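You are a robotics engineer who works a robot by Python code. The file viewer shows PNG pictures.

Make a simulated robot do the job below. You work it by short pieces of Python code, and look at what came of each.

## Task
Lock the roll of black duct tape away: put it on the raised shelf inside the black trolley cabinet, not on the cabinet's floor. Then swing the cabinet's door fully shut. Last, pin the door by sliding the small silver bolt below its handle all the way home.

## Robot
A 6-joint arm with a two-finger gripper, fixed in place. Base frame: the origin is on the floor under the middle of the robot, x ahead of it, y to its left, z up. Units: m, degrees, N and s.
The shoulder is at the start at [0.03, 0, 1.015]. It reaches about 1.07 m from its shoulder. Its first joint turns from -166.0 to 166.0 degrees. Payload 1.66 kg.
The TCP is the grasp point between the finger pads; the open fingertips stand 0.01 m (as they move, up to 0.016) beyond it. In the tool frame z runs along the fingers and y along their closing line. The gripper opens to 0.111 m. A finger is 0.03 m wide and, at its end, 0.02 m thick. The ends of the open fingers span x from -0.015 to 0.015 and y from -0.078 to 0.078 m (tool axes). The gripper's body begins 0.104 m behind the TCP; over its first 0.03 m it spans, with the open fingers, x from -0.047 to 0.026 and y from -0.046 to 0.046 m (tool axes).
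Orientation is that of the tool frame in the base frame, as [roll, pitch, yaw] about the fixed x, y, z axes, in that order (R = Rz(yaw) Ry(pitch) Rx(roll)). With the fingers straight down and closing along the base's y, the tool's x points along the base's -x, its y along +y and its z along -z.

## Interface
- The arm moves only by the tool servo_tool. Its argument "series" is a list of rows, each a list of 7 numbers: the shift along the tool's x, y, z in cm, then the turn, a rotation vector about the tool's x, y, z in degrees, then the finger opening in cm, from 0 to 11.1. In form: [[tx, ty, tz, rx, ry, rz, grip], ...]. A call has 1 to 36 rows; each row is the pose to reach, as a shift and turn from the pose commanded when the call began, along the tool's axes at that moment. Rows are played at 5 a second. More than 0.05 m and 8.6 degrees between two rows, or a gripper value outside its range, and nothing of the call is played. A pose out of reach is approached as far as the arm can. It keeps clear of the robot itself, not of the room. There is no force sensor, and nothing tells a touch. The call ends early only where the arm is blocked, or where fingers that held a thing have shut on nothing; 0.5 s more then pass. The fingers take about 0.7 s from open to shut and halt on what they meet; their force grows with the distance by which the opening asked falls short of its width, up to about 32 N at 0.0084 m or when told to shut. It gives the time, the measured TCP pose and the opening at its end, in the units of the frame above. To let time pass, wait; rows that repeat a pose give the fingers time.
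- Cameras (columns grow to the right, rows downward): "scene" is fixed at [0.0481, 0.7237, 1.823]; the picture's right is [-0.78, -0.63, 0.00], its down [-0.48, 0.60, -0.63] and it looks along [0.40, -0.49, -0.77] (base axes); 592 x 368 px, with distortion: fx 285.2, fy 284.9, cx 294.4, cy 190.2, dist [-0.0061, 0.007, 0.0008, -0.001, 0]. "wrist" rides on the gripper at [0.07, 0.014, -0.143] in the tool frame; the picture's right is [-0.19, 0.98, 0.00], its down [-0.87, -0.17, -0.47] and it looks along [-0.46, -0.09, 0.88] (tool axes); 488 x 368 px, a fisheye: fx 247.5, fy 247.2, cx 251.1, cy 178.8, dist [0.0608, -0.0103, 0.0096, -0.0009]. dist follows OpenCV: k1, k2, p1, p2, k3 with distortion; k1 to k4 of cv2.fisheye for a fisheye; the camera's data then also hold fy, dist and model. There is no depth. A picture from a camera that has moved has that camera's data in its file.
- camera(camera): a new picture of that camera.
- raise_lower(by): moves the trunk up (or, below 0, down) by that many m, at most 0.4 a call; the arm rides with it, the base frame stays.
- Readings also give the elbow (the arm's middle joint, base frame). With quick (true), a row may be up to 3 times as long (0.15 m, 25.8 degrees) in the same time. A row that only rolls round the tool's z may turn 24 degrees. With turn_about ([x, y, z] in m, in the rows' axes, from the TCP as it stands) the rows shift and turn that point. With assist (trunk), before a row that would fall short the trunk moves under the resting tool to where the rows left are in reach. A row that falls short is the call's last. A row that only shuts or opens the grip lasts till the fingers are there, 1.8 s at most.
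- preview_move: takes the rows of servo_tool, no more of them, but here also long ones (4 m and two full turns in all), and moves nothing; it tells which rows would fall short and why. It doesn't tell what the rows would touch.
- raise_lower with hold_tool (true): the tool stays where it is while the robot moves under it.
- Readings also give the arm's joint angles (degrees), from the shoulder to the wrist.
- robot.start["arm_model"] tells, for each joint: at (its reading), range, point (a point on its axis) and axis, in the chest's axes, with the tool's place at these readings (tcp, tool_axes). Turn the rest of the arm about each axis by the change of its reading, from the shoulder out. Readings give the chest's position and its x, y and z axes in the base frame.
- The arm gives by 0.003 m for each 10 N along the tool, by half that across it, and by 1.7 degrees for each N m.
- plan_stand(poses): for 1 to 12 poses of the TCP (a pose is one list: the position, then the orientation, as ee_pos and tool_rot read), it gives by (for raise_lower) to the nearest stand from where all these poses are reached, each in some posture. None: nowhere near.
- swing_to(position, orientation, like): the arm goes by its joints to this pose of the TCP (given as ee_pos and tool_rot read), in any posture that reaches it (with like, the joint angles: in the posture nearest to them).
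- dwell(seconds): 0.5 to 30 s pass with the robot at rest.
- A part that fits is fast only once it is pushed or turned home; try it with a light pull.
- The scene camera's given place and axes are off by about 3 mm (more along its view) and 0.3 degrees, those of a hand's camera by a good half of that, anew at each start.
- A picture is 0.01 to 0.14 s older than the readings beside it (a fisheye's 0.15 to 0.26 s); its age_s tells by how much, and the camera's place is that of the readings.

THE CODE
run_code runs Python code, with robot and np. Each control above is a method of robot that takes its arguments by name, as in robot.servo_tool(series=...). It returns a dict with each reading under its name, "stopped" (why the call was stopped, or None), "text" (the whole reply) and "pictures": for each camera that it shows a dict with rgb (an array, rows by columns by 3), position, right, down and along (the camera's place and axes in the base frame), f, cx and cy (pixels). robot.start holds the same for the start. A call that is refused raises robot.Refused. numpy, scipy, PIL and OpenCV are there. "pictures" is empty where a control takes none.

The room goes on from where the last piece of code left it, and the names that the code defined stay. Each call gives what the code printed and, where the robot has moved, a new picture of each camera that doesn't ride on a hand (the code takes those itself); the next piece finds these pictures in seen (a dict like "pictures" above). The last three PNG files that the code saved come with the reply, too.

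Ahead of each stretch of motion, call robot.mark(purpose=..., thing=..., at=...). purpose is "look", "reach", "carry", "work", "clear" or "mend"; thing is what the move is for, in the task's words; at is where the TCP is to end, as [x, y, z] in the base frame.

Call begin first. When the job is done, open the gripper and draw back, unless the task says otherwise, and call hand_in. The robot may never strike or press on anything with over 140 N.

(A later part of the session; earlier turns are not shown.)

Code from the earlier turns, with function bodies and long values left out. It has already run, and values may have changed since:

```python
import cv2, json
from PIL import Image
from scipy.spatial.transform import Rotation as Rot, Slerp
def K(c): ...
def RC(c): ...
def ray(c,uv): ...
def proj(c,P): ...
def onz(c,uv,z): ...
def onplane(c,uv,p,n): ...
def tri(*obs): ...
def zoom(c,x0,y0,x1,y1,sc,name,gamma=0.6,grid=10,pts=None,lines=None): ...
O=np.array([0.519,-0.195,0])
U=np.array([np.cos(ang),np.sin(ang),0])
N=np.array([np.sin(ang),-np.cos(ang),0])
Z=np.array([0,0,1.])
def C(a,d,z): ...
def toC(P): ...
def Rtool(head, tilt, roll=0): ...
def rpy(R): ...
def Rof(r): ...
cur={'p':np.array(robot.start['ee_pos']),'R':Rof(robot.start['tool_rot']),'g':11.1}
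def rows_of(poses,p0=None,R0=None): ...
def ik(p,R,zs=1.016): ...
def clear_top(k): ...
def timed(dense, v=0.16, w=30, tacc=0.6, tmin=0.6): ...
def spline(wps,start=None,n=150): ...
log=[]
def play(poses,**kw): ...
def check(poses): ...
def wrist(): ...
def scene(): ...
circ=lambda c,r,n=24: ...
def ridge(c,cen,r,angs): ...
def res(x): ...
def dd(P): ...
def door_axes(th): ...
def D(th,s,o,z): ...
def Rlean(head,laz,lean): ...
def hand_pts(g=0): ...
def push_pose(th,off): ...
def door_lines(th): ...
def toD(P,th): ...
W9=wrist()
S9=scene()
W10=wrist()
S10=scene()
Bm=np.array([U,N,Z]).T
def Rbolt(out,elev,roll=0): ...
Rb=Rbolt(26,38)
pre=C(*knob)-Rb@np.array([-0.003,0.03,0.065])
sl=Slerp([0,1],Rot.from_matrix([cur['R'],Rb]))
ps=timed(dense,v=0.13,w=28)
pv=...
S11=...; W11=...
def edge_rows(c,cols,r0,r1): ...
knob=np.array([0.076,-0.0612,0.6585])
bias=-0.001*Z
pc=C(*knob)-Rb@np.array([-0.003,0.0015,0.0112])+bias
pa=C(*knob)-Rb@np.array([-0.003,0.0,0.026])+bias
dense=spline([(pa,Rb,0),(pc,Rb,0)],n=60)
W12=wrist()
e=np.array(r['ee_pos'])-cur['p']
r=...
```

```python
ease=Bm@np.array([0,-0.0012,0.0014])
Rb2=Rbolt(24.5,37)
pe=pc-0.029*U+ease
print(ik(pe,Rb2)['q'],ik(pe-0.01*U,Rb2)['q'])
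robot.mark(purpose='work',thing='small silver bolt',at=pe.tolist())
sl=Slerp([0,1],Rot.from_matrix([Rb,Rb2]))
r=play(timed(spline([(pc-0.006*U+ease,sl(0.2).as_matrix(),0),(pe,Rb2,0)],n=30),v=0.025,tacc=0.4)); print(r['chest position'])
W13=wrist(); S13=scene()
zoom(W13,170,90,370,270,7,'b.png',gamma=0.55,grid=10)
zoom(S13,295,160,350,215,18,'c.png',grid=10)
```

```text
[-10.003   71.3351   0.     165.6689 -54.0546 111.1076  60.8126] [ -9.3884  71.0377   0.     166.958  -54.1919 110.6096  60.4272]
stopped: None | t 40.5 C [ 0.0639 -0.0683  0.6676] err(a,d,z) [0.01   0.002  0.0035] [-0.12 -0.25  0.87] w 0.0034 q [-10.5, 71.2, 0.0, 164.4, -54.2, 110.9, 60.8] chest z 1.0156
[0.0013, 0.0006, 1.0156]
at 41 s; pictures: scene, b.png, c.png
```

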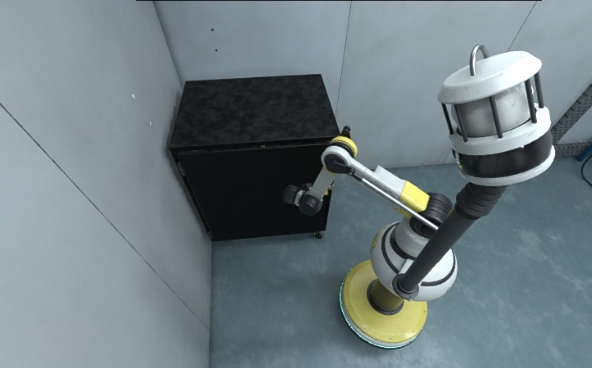

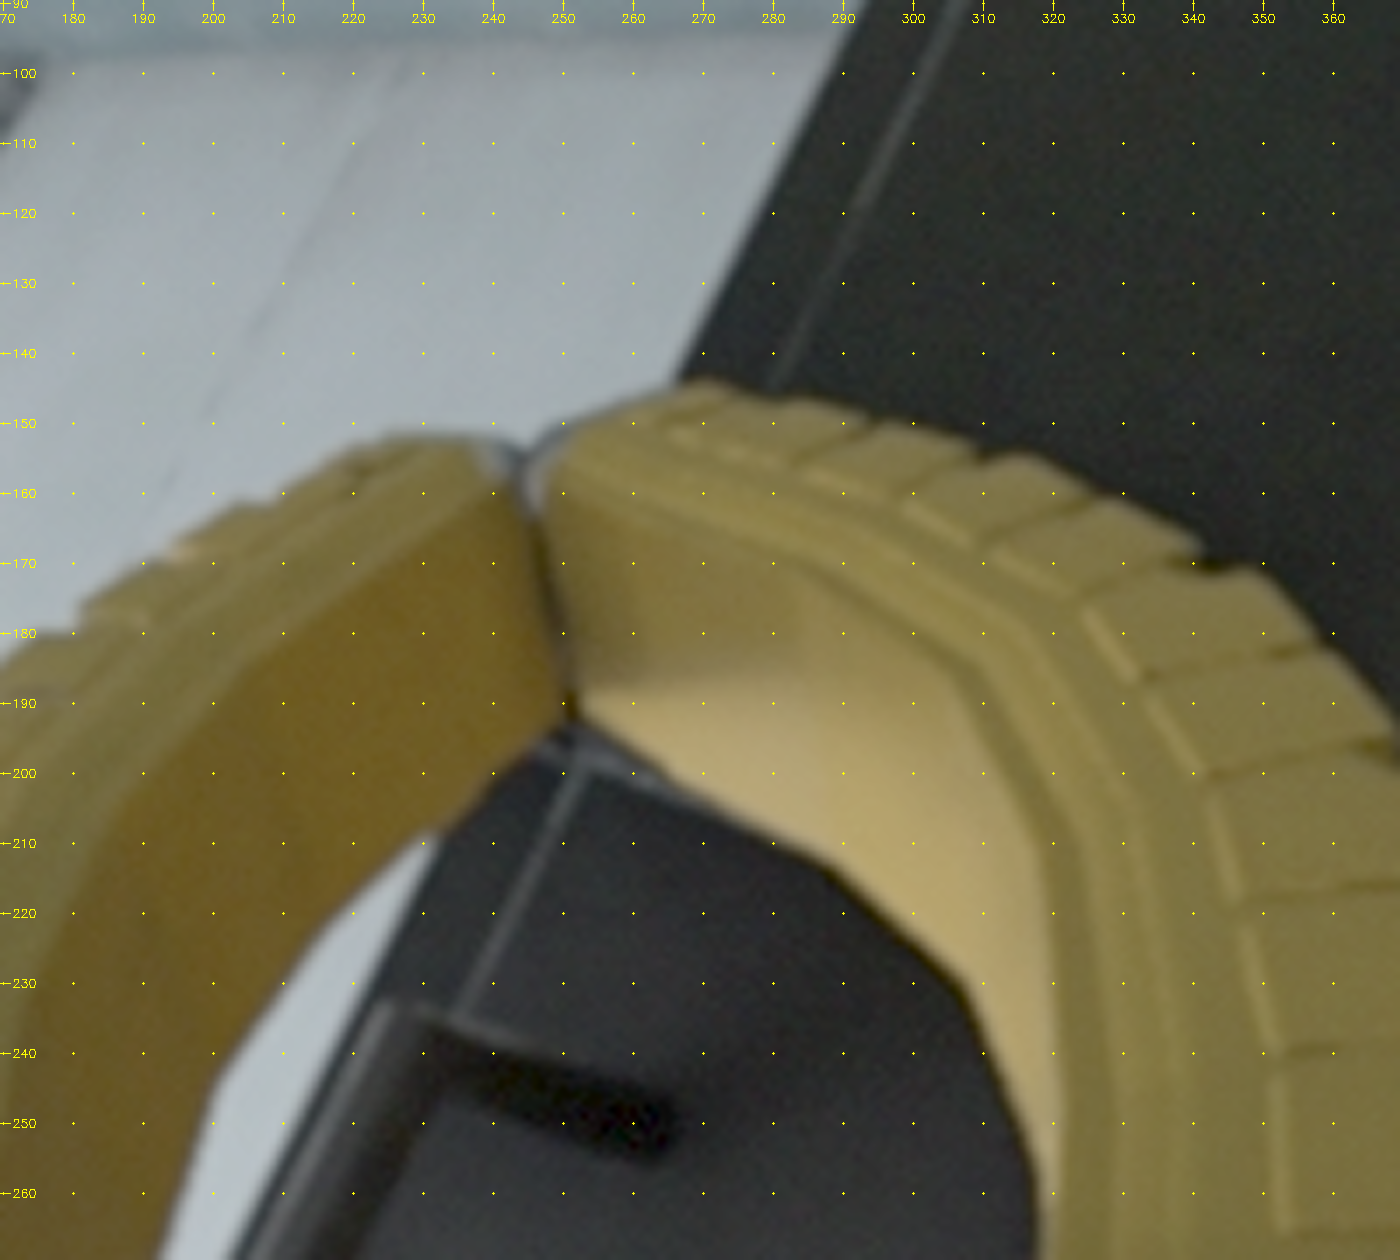

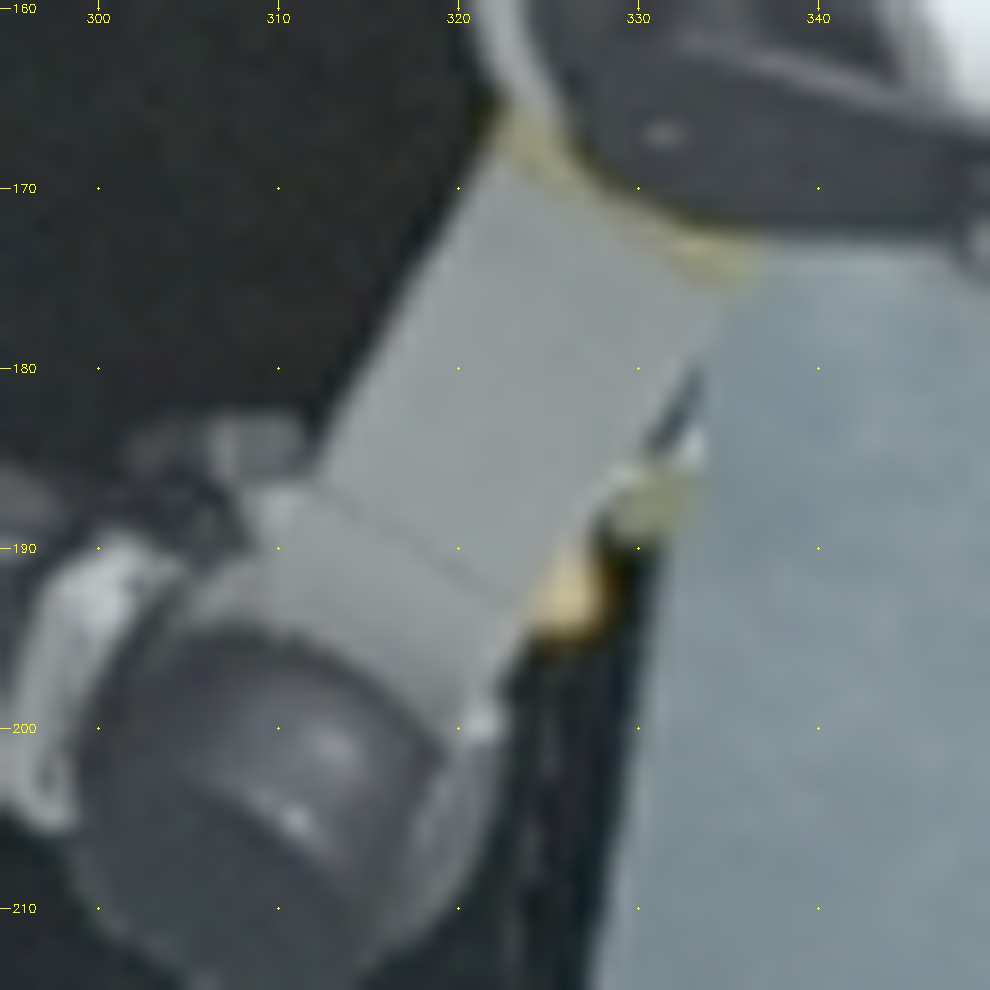

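```python
Rv=Rbolt(28,40); pv_=C(0.10,-0.118,0.745)
def simcam(p,R):
    c=dict(W13); Rm=Rof(log[-1]['tool_rot']); M=R@Rm.T
    c.update(position=p+R@np.array([0.07,0.014,-0.143]),right=M@W13['right'],down=M@W13['down'],along=M@W13['along']); return c
print(proj(simcam(pv_,Rv),[C(0.054,-0.061,0.659),C(0.026,-0.033,0.66),C(0.003,-0.043,0.676),C(0.11,-0.033,0.66)]),ik(pv_,Rv)['q'])
dense=spline([(C(0.074,-0.078,0.675),Rb,0),(C(0.092,-0.104,0.708),Rbolt(27,39),0),(pv_,Rv,0)],n=60)
ps=timed(dense,v=np.linspace(0.06,0.12,60),tacc=0.4); check(ps)
robot.mark(purpose='clear',thing='small silver bolt',at=pv_.tolist())
r=play(ps)
W14=wrist(); S14=scene()
zoom(W14,0,0,488,368,3,'a.png',gamma=0.6,grid=20)
zoom(W14,235,90,345,160,13,'b.png',gamma=0.5,grid=10)
zoom(S14,295,160,350,215,18,'c.png',grid=10)
```

```text
[[283.6598 110.1375]
 [275.5452 123.966 ]
 [251.0766 129.9274]
 [342.8668 129.892 ]] [-17.4393  58.4894   0.     160.0185 -52.0528 112.6404  67.4368]
9 rows; every row is in reach
stopped: None | t 42.7 C [ 0.1001 -0.1169  0.7441] err(a,d,z) [ 0.0001  0.0011 -0.0009] [ 0.03 -0.04 -0.06] w 0.0 q [-17.3, 58.7, 0.0, 159.7, -52.1, 112.6, 67.3] chest z 1.0156
at 43 s; pictures: scene, a.png, b.png, c.png
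```

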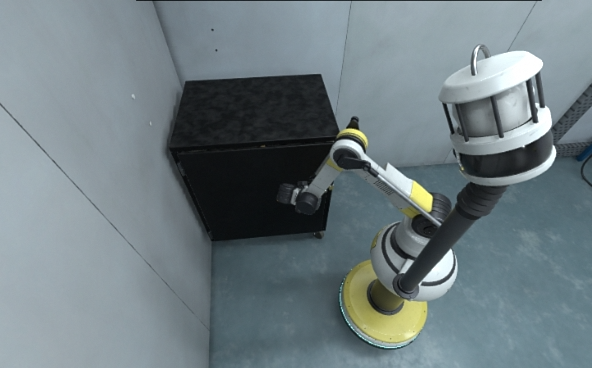

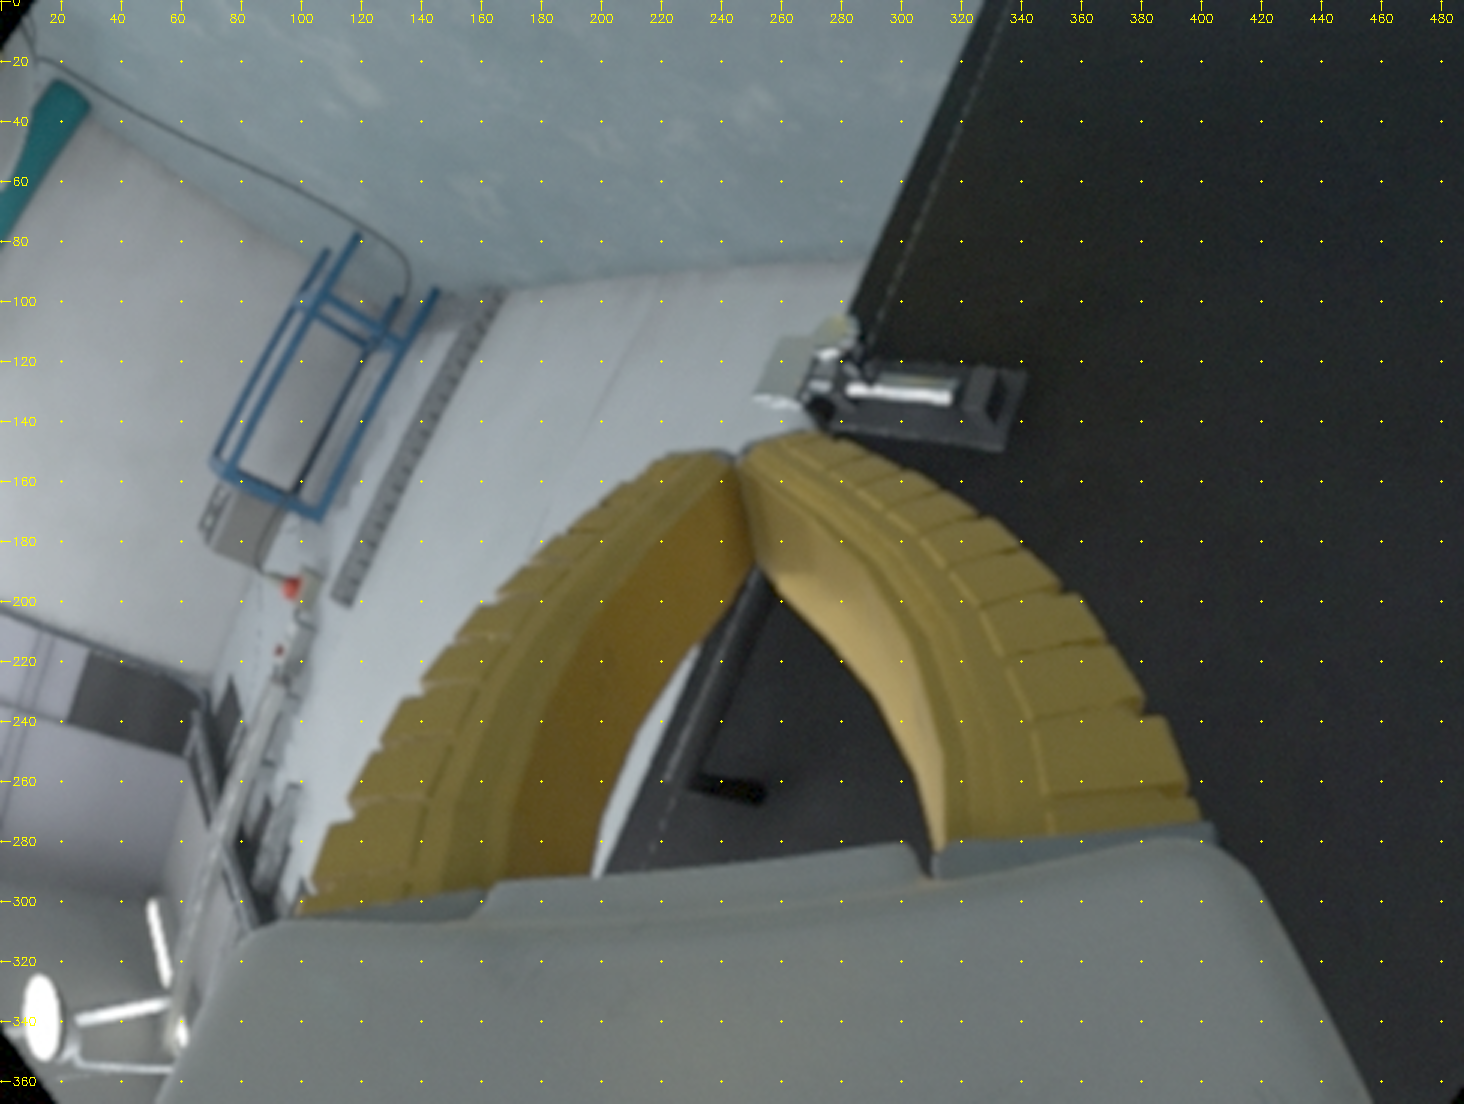

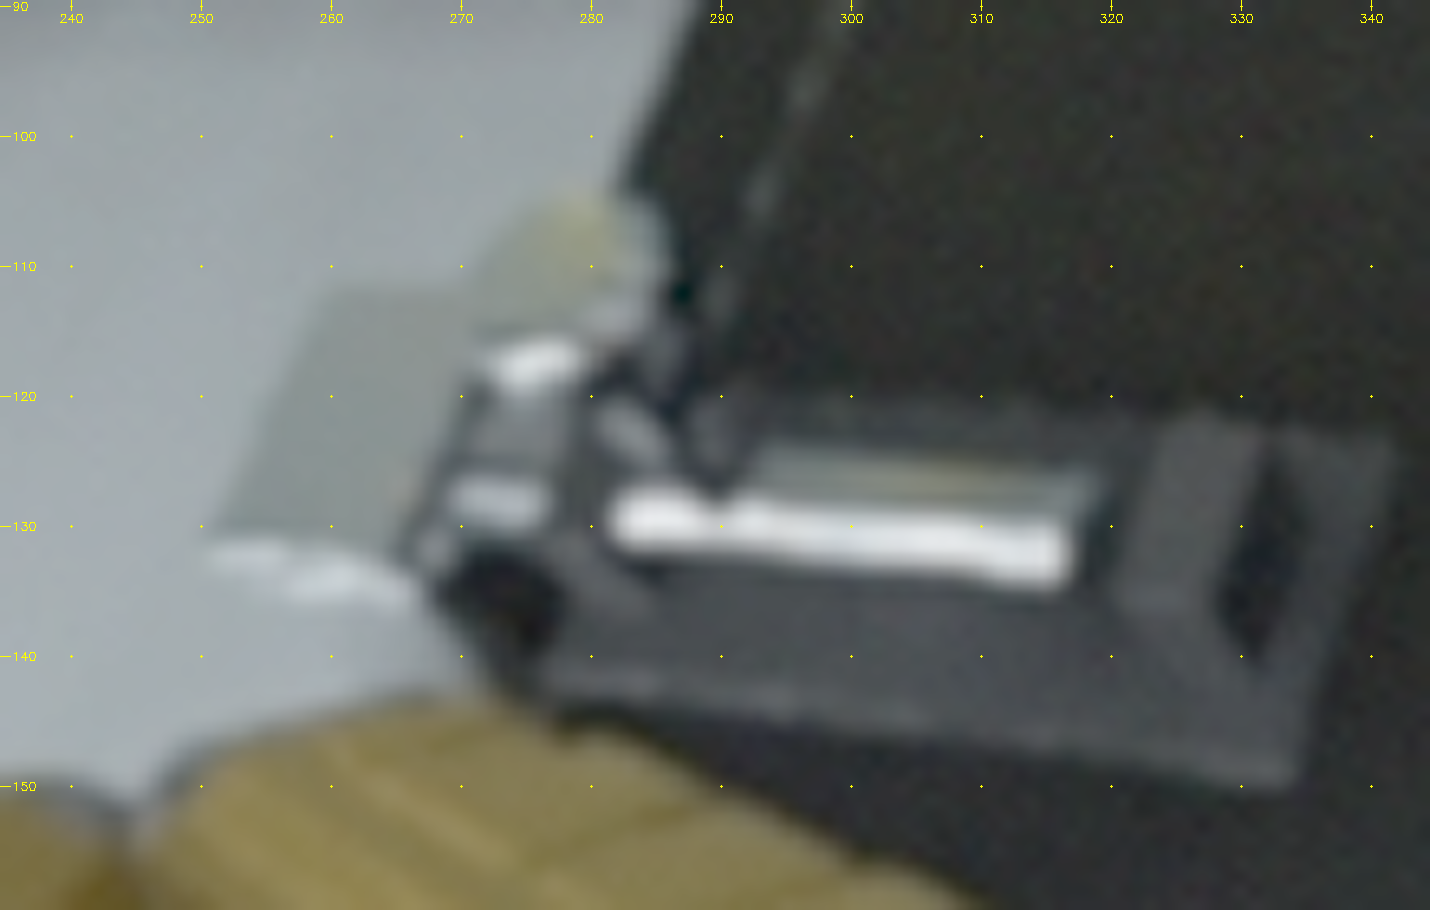

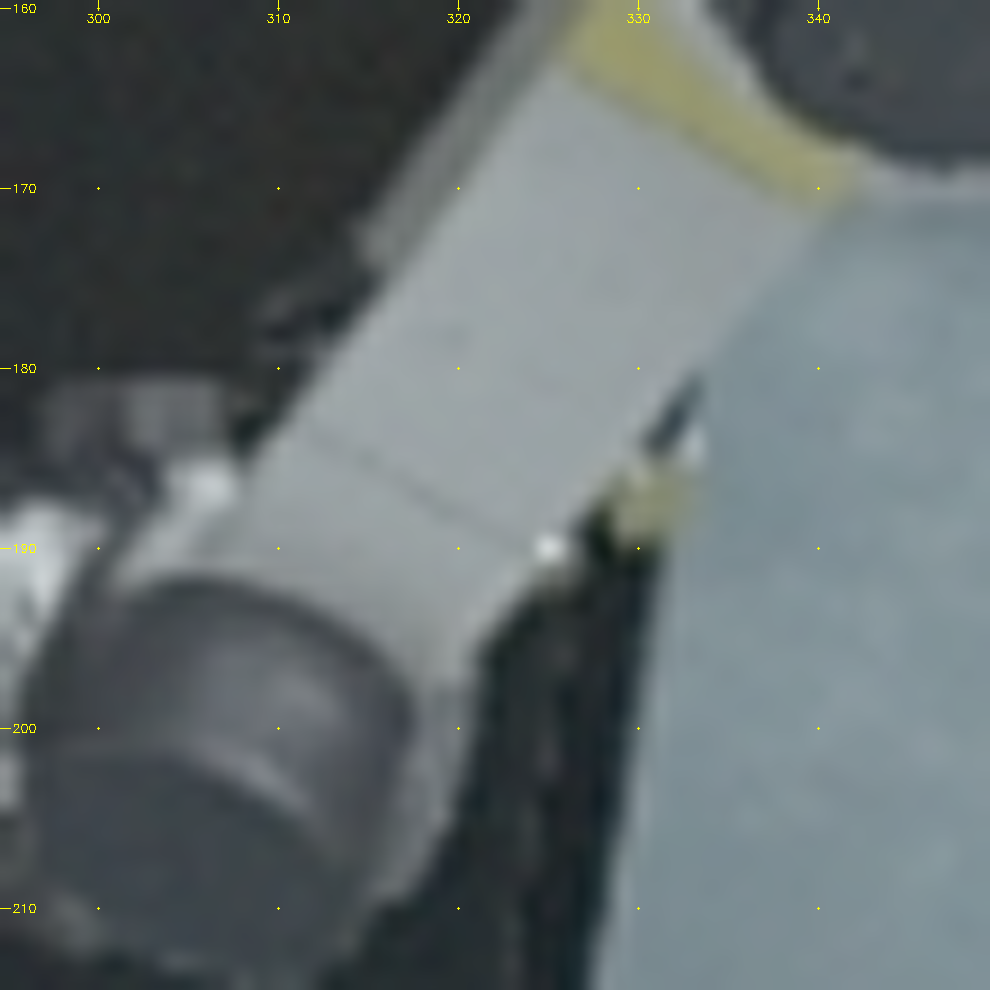

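```python
for n,uv,d in [('knob',(278,111.5),-0.061),('stem base',(289.5,126),-0.037),('tail',(318.3,130.3),-0.033),('front guide L edge (on rod)',(281.5,128.5),-0.036),('front guide outer face L',(280,125),-0.040),('front guide outer face R',(277.5,125),-0.040),('front guide foot',(285,136),-0.024),('rear guide outer R',(321.5,130),-0.040),('rear guide outer L',(329.3,130),-0.040),('keeper mouth',(267.5,126),-0.043),('keeper far',(254.5,122),-0.043),('plate end',(338,136),-0.024)]:
    print(n,toC(onplane(W14,uv,C(0,d,0),N)))
for n,uv,d in [('knob',(284.3,127.2),-0.061),('stem base',(295,143),-0.037),('tail',(329.5,149.5),-0.033),('front guide',(268.7,141),-0.036),('rear guide outer R',(308.3,145),-0.040),('rear guide outer L',(315,146),-0.040),('keeper mouth',(255.5,135),-0.043)]:
    print('before',n,toC(onplane(W11,uv,C(0,d,0),N)))
print('scene highlight',toC(onplane(S10,(320,191),C(0,-0.062,0),N)),toC(onplane(S14,(325.2,190),C(0,-0.062,0),N)))
def rect(c,d,a0=0.13,a1=-0.01,z0=0.70,z1=0.63,s=10000):
    A,Zz=np.meshgrid(np.arange(a0,a1,-1/s),np.arange(z0,z1,-1/s)); P=O+A[...,None]*U+d*N+Zz[...,None]*Z
    uv=proj(c,P.reshape(-1,3)).reshape(*A.shape,2).astype(np.float32)
    im=cv2.remap((255*(c['rgb']/255.)**0.5).astype(np.uint8),uv[...,0],uv[...,1],cv2.INTER_CUBIC)
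    for a in np.arange(0,0.13,0.01):
        X=int((a0-a)*s); cv2.line(im,(X,0),(X,20),(255,255,0),1); cv2.putText(im,'%d'%round(a*1000),(X-10,35),0,0.5,(255,255,0),1)
    return im
Image.fromarray(np.vstack([rect(W11,-0.037),rect(W14,-0.037)])).save('a.png')
print('door edge',[round(edge_rows(c,(296,310),226,244),2) for c in (S10,S11,S13,S14)])
```

```text
knob [ 0.0488 -0.061   0.661 ]
stem base [ 0.0509 -0.037   0.6636]
tail [ 0.0846 -0.033   0.6635]
front guide L edge (on rod) [ 0.0409 -0.036   0.667 ]
front guide outer face L [ 0.0403 -0.04    0.6649]
front guide outer face R [ 0.037  -0.04    0.6652]
front guide foot [ 0.04   -0.024   0.6698]
rear guide outer R [ 0.0922 -0.04    0.6667]
rear guide outer L [ 0.1005 -0.04    0.6658]
keeper mouth [ 0.0264 -0.043   0.6691]
keeper far [ 0.0042 -0.043   0.6649]
plate end [ 0.1034 -0.024   0.6627]
before knob [ 0.0757 -0.061   0.6585]
before stem base [ 0.0756 -0.037   0.6613]
before tail [ 0.1117 -0.033   0.6602]
before front guide [ 0.0413 -0.036   0.6631]
before rear guide outer R [ 0.0931 -0.04    0.6626]
before rear guide outer L [ 0.1004 -0.04    0.6625]
before keeper mouth [ 0.0261 -0.043   0.6615]
scene highlight [ 0.0806 -0.062   0.6683] [ 0.0535 -0.062   0.6731]
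door edge [np.float64(234.44), np.float64(234.52), np.float64(234.66), np.float64(234.64)]
at 43 s; pictures: a.png
```

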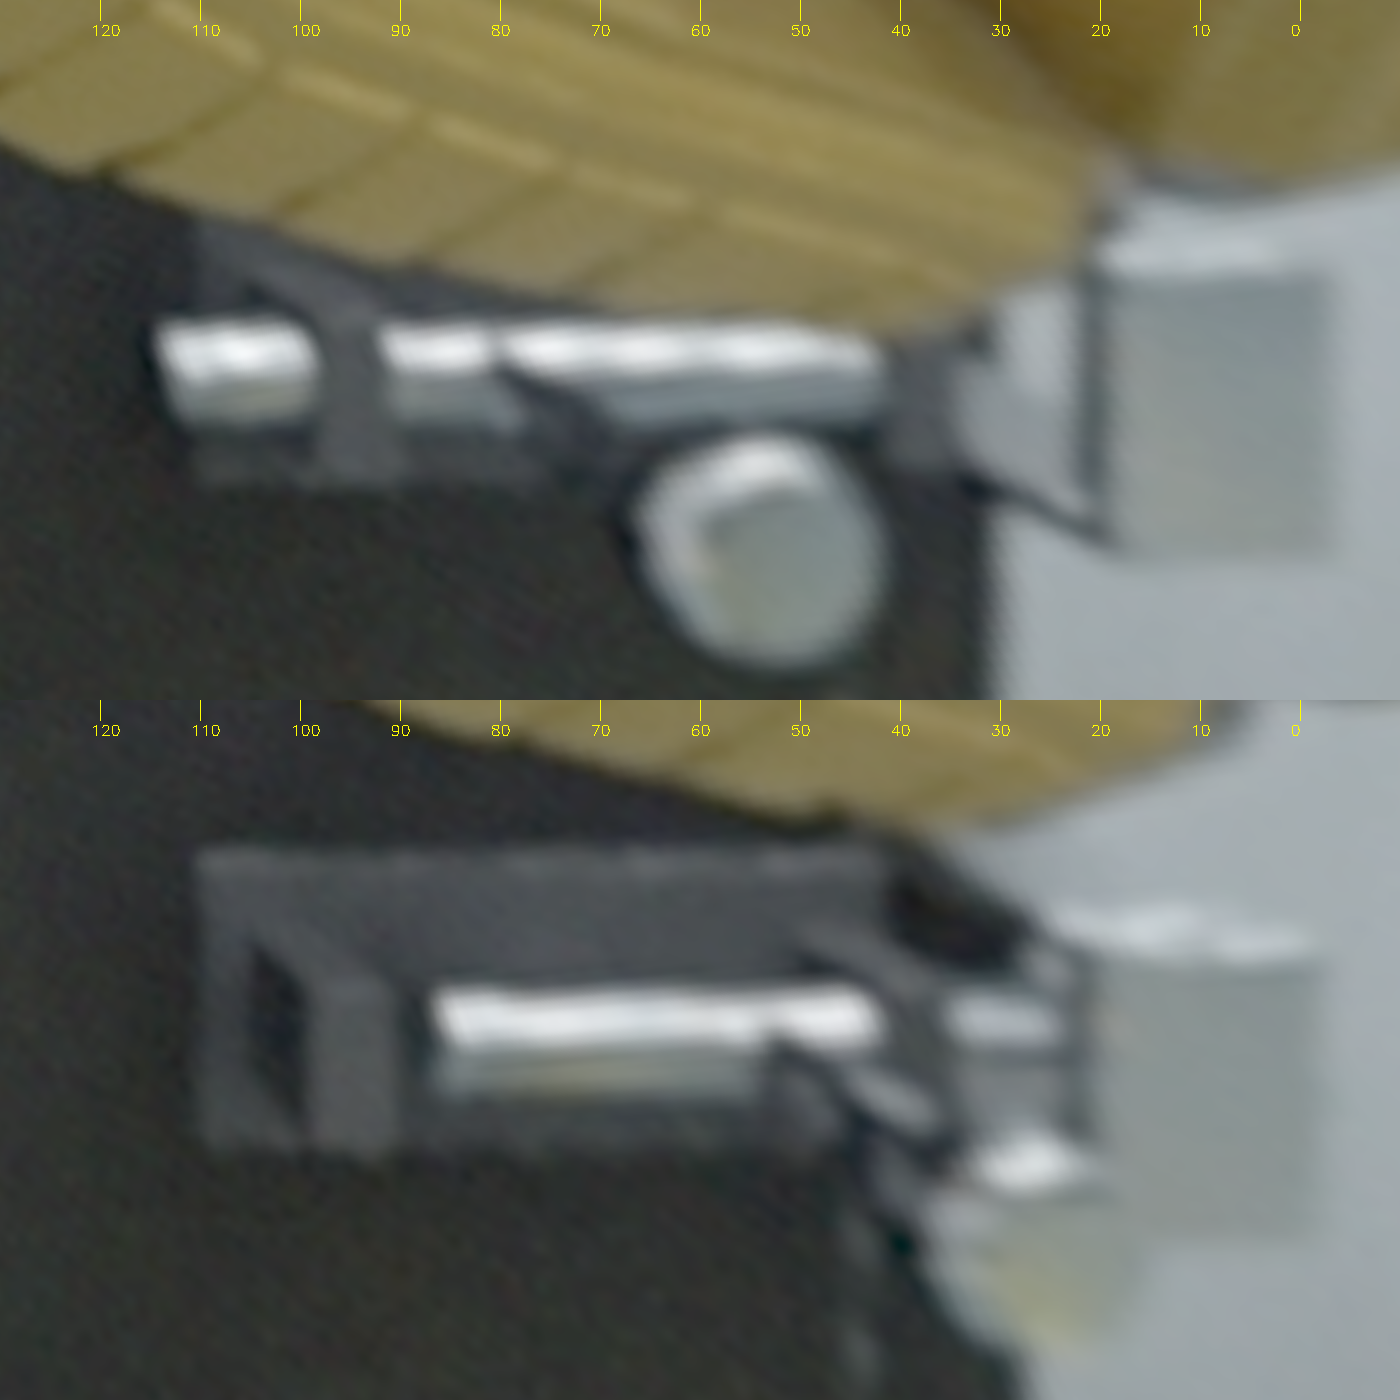

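```python
pf=C(0.15,-0.20,0.88); Rf=Slerp([0,1],Rot.from_matrix([Rv,Rtool(-45,15)]))(0.45).as_matrix()
ps=timed(spline([(pf,Rf,11.1)],n=40),v=0.14,w=25); check(ps)
for p,R,g in ps[::2]:
    Q=np.array([toC(x) for x in p+hand_pts(g)@R.T]); print(ik(p,R)['q'].round(0),Q[:,1].max().round(3))
robot.mark(purpose='clear',thing='small silver bolt',at=pf.tolist())
r=play(ps)
W15=wrist(); S15=scene()
zoom(W15,0,0,488,368,3,'a.png',gamma=0.6,grid=20)
u,v=proj(W15,C(0.055,-0.035,0.66))[0].round().astype(int)
zoom(W15,u-55,max(0,v-35),u+55,v+35,12,'b.png',gamma=0.55,grid=10)
zoom(S15,160,60,360,250,6,'c.png',grid=20)
def edge2(c,cols):
    g=c['rgb'].astype(float).mean(2)[228:242,cols[0]:cols[1]].mean(1); i=np.argmax(np.diff(g)); lo,hi=g[max(i-3,0)],g[min(i+3,13)]
    return 228+np.interp((lo+hi)/2,g[i-1:i+3],np.arange(i-1,i+3))
print([round(float(edge2(c,(296,306))),2) for c in (S9,S10,S11,S14,S15)])
```

```text
9 rows; every row is in reach
[-18.  58.   0. 160. -52. 113.  68.] -0.091
[-19.  50.   0. 157. -47. 111.  69.] -0.106
[-21.  40.   0. 150. -41. 107.  71.] -0.13
[-23.  30.   0. 143. -35. 104.  73.] -0.155
[-24.  27.   0. 140. -34. 103.  73.] -0.163
stopped: None | t 44.8 C [ 0.1515 -0.1985  0.8796] err(a,d,z) [ 0.0015  0.0015 -0.0004] [0.08 0.09 0.11] w 0.1099 q [-23.6, 27.2, 0.0, 140.1, -33.4, 102.5, 73.1] chest z 1.0156
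[238.57, 232.89, 232.86, 232.86, 232.82]
at 45 s; pictures: scene, a.png, b.png, c.png
```

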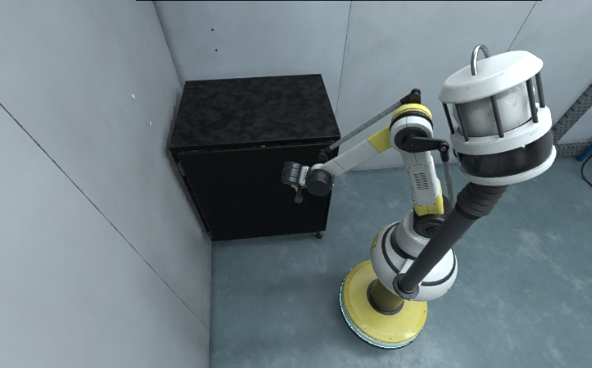

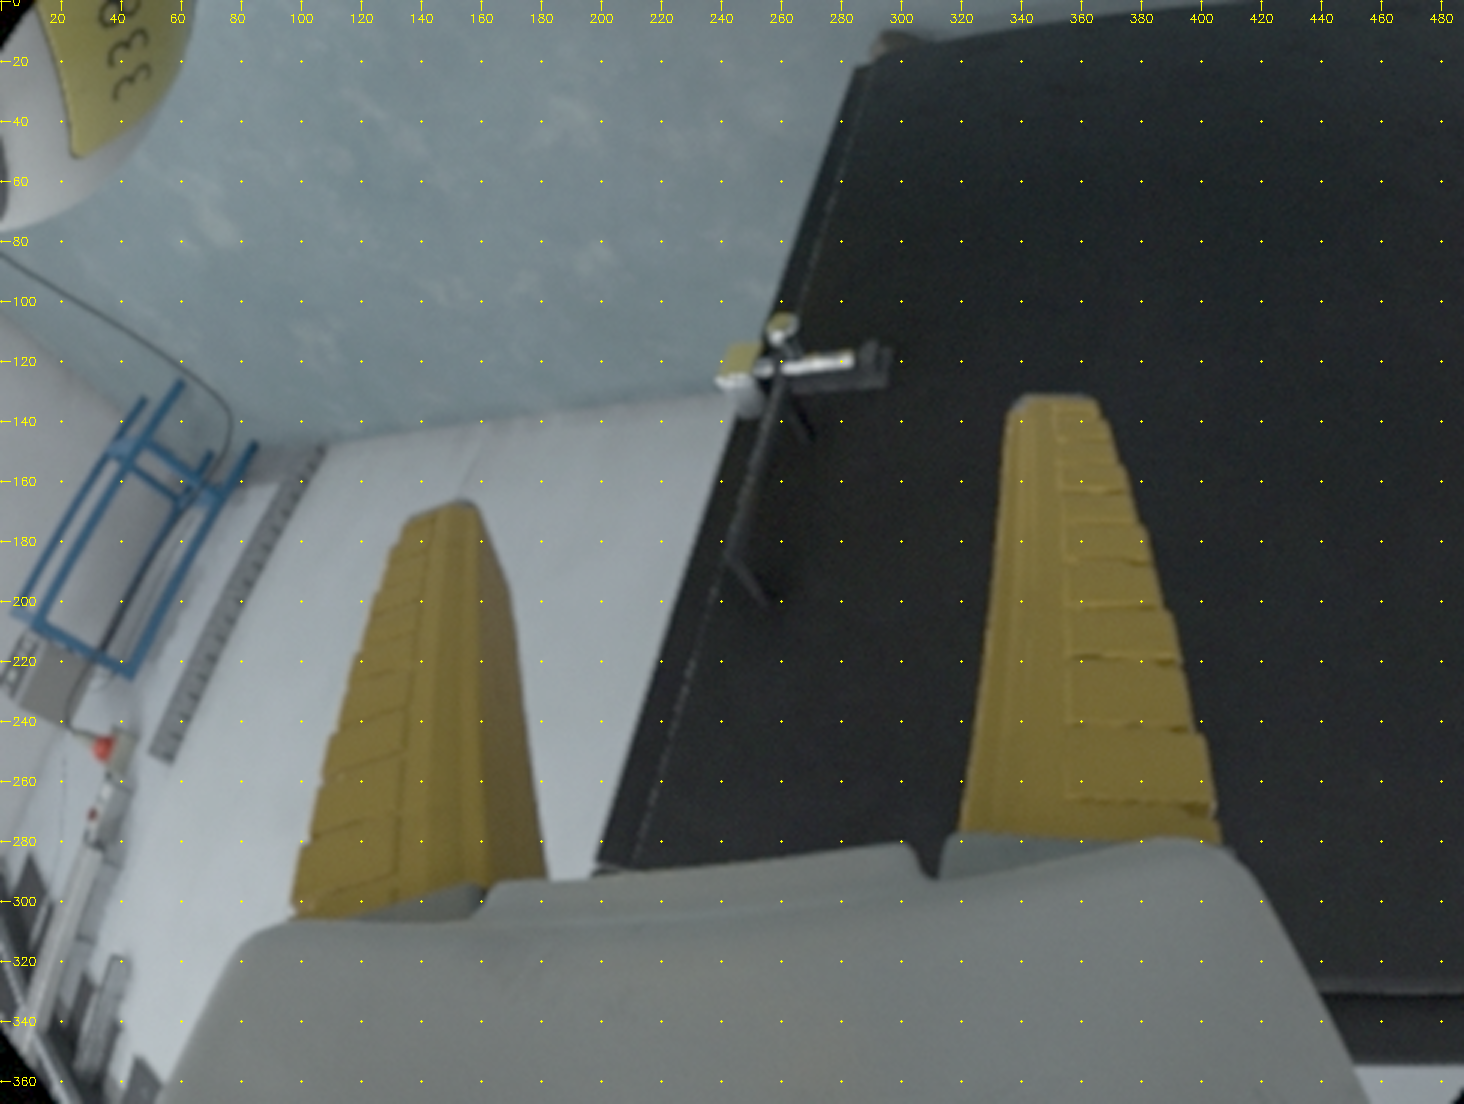

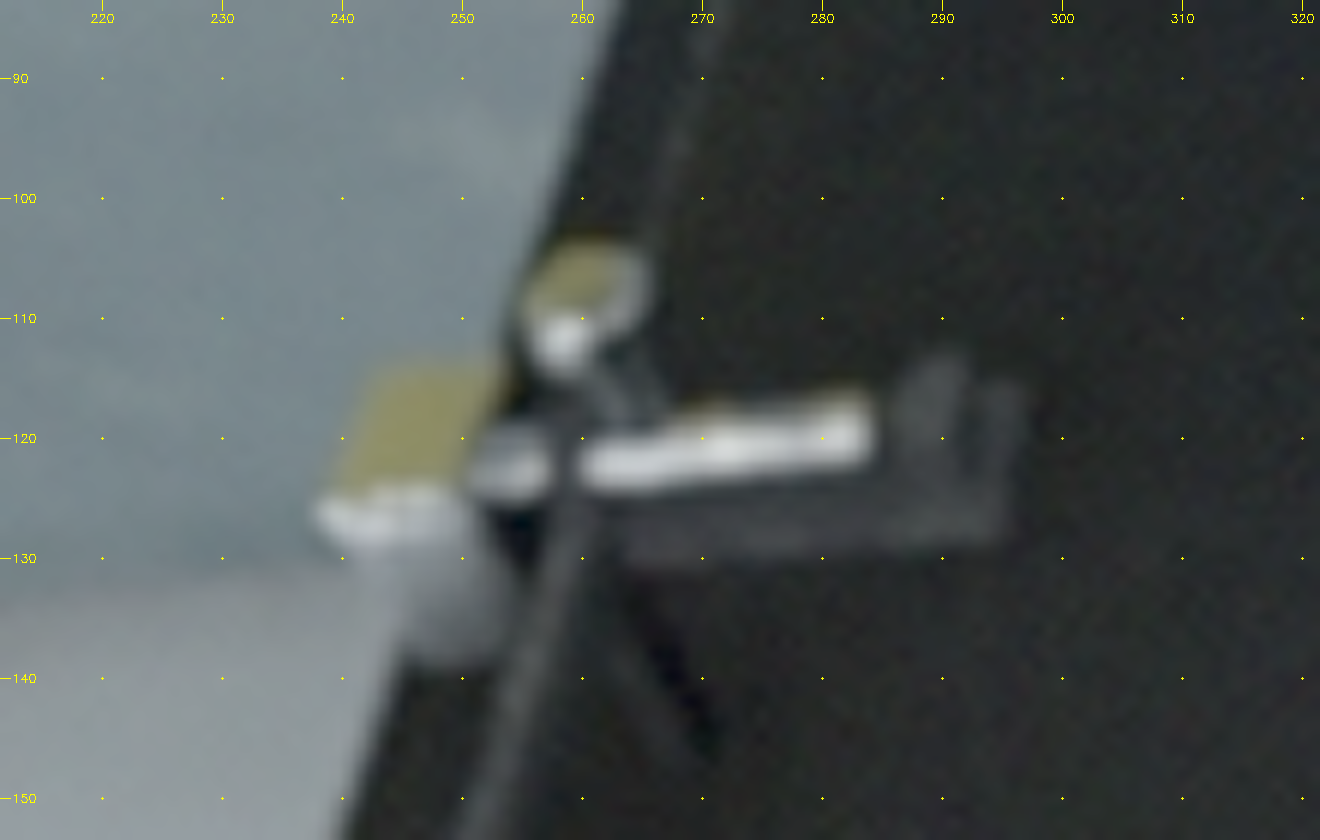

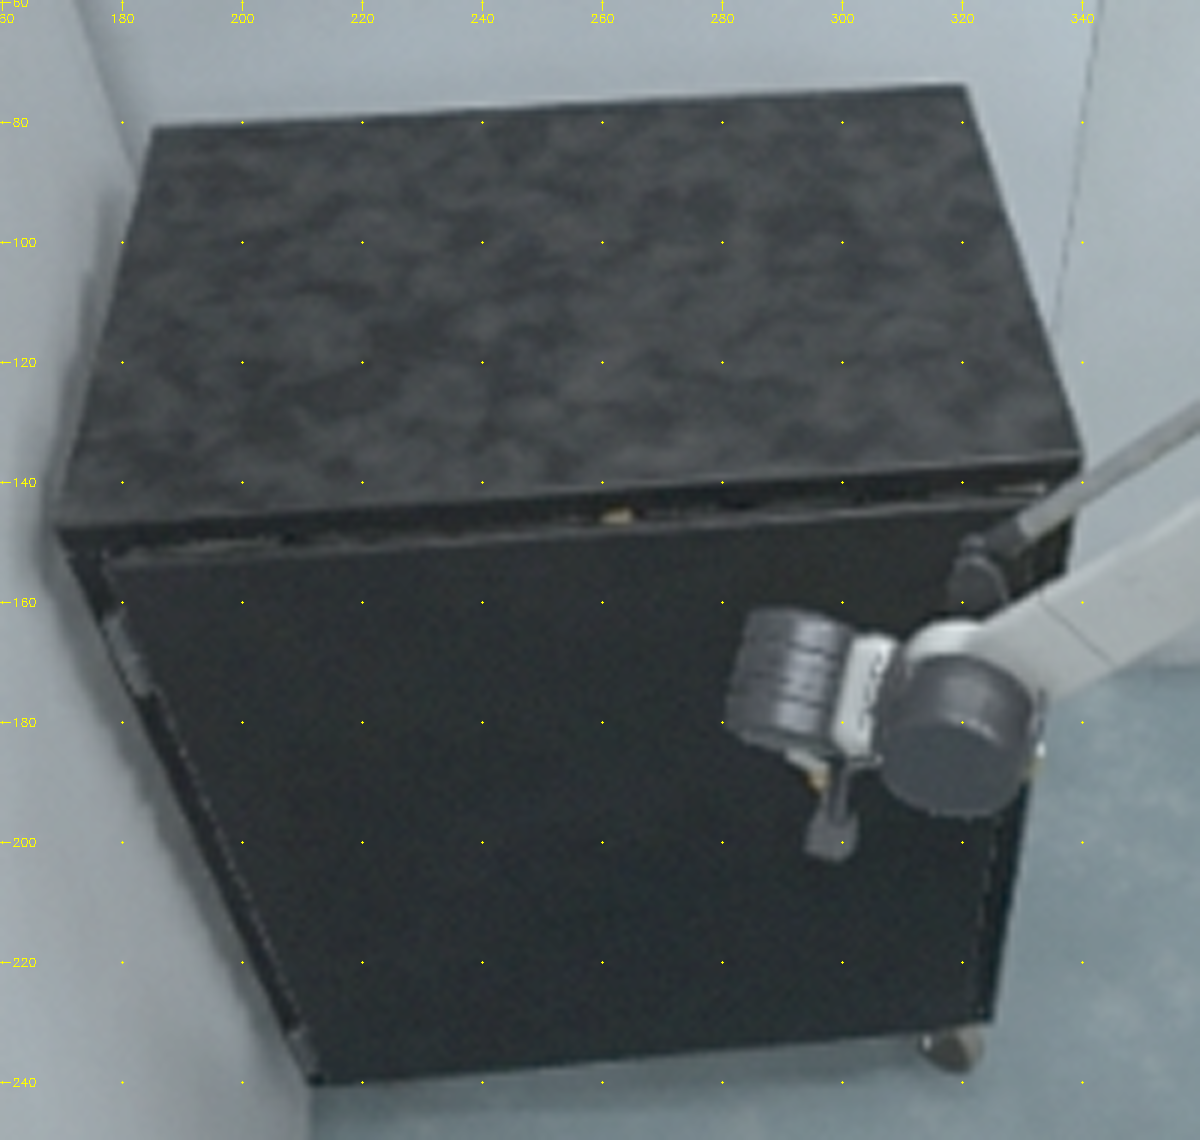

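Request:
hand_in()

```text
Handed in.
```

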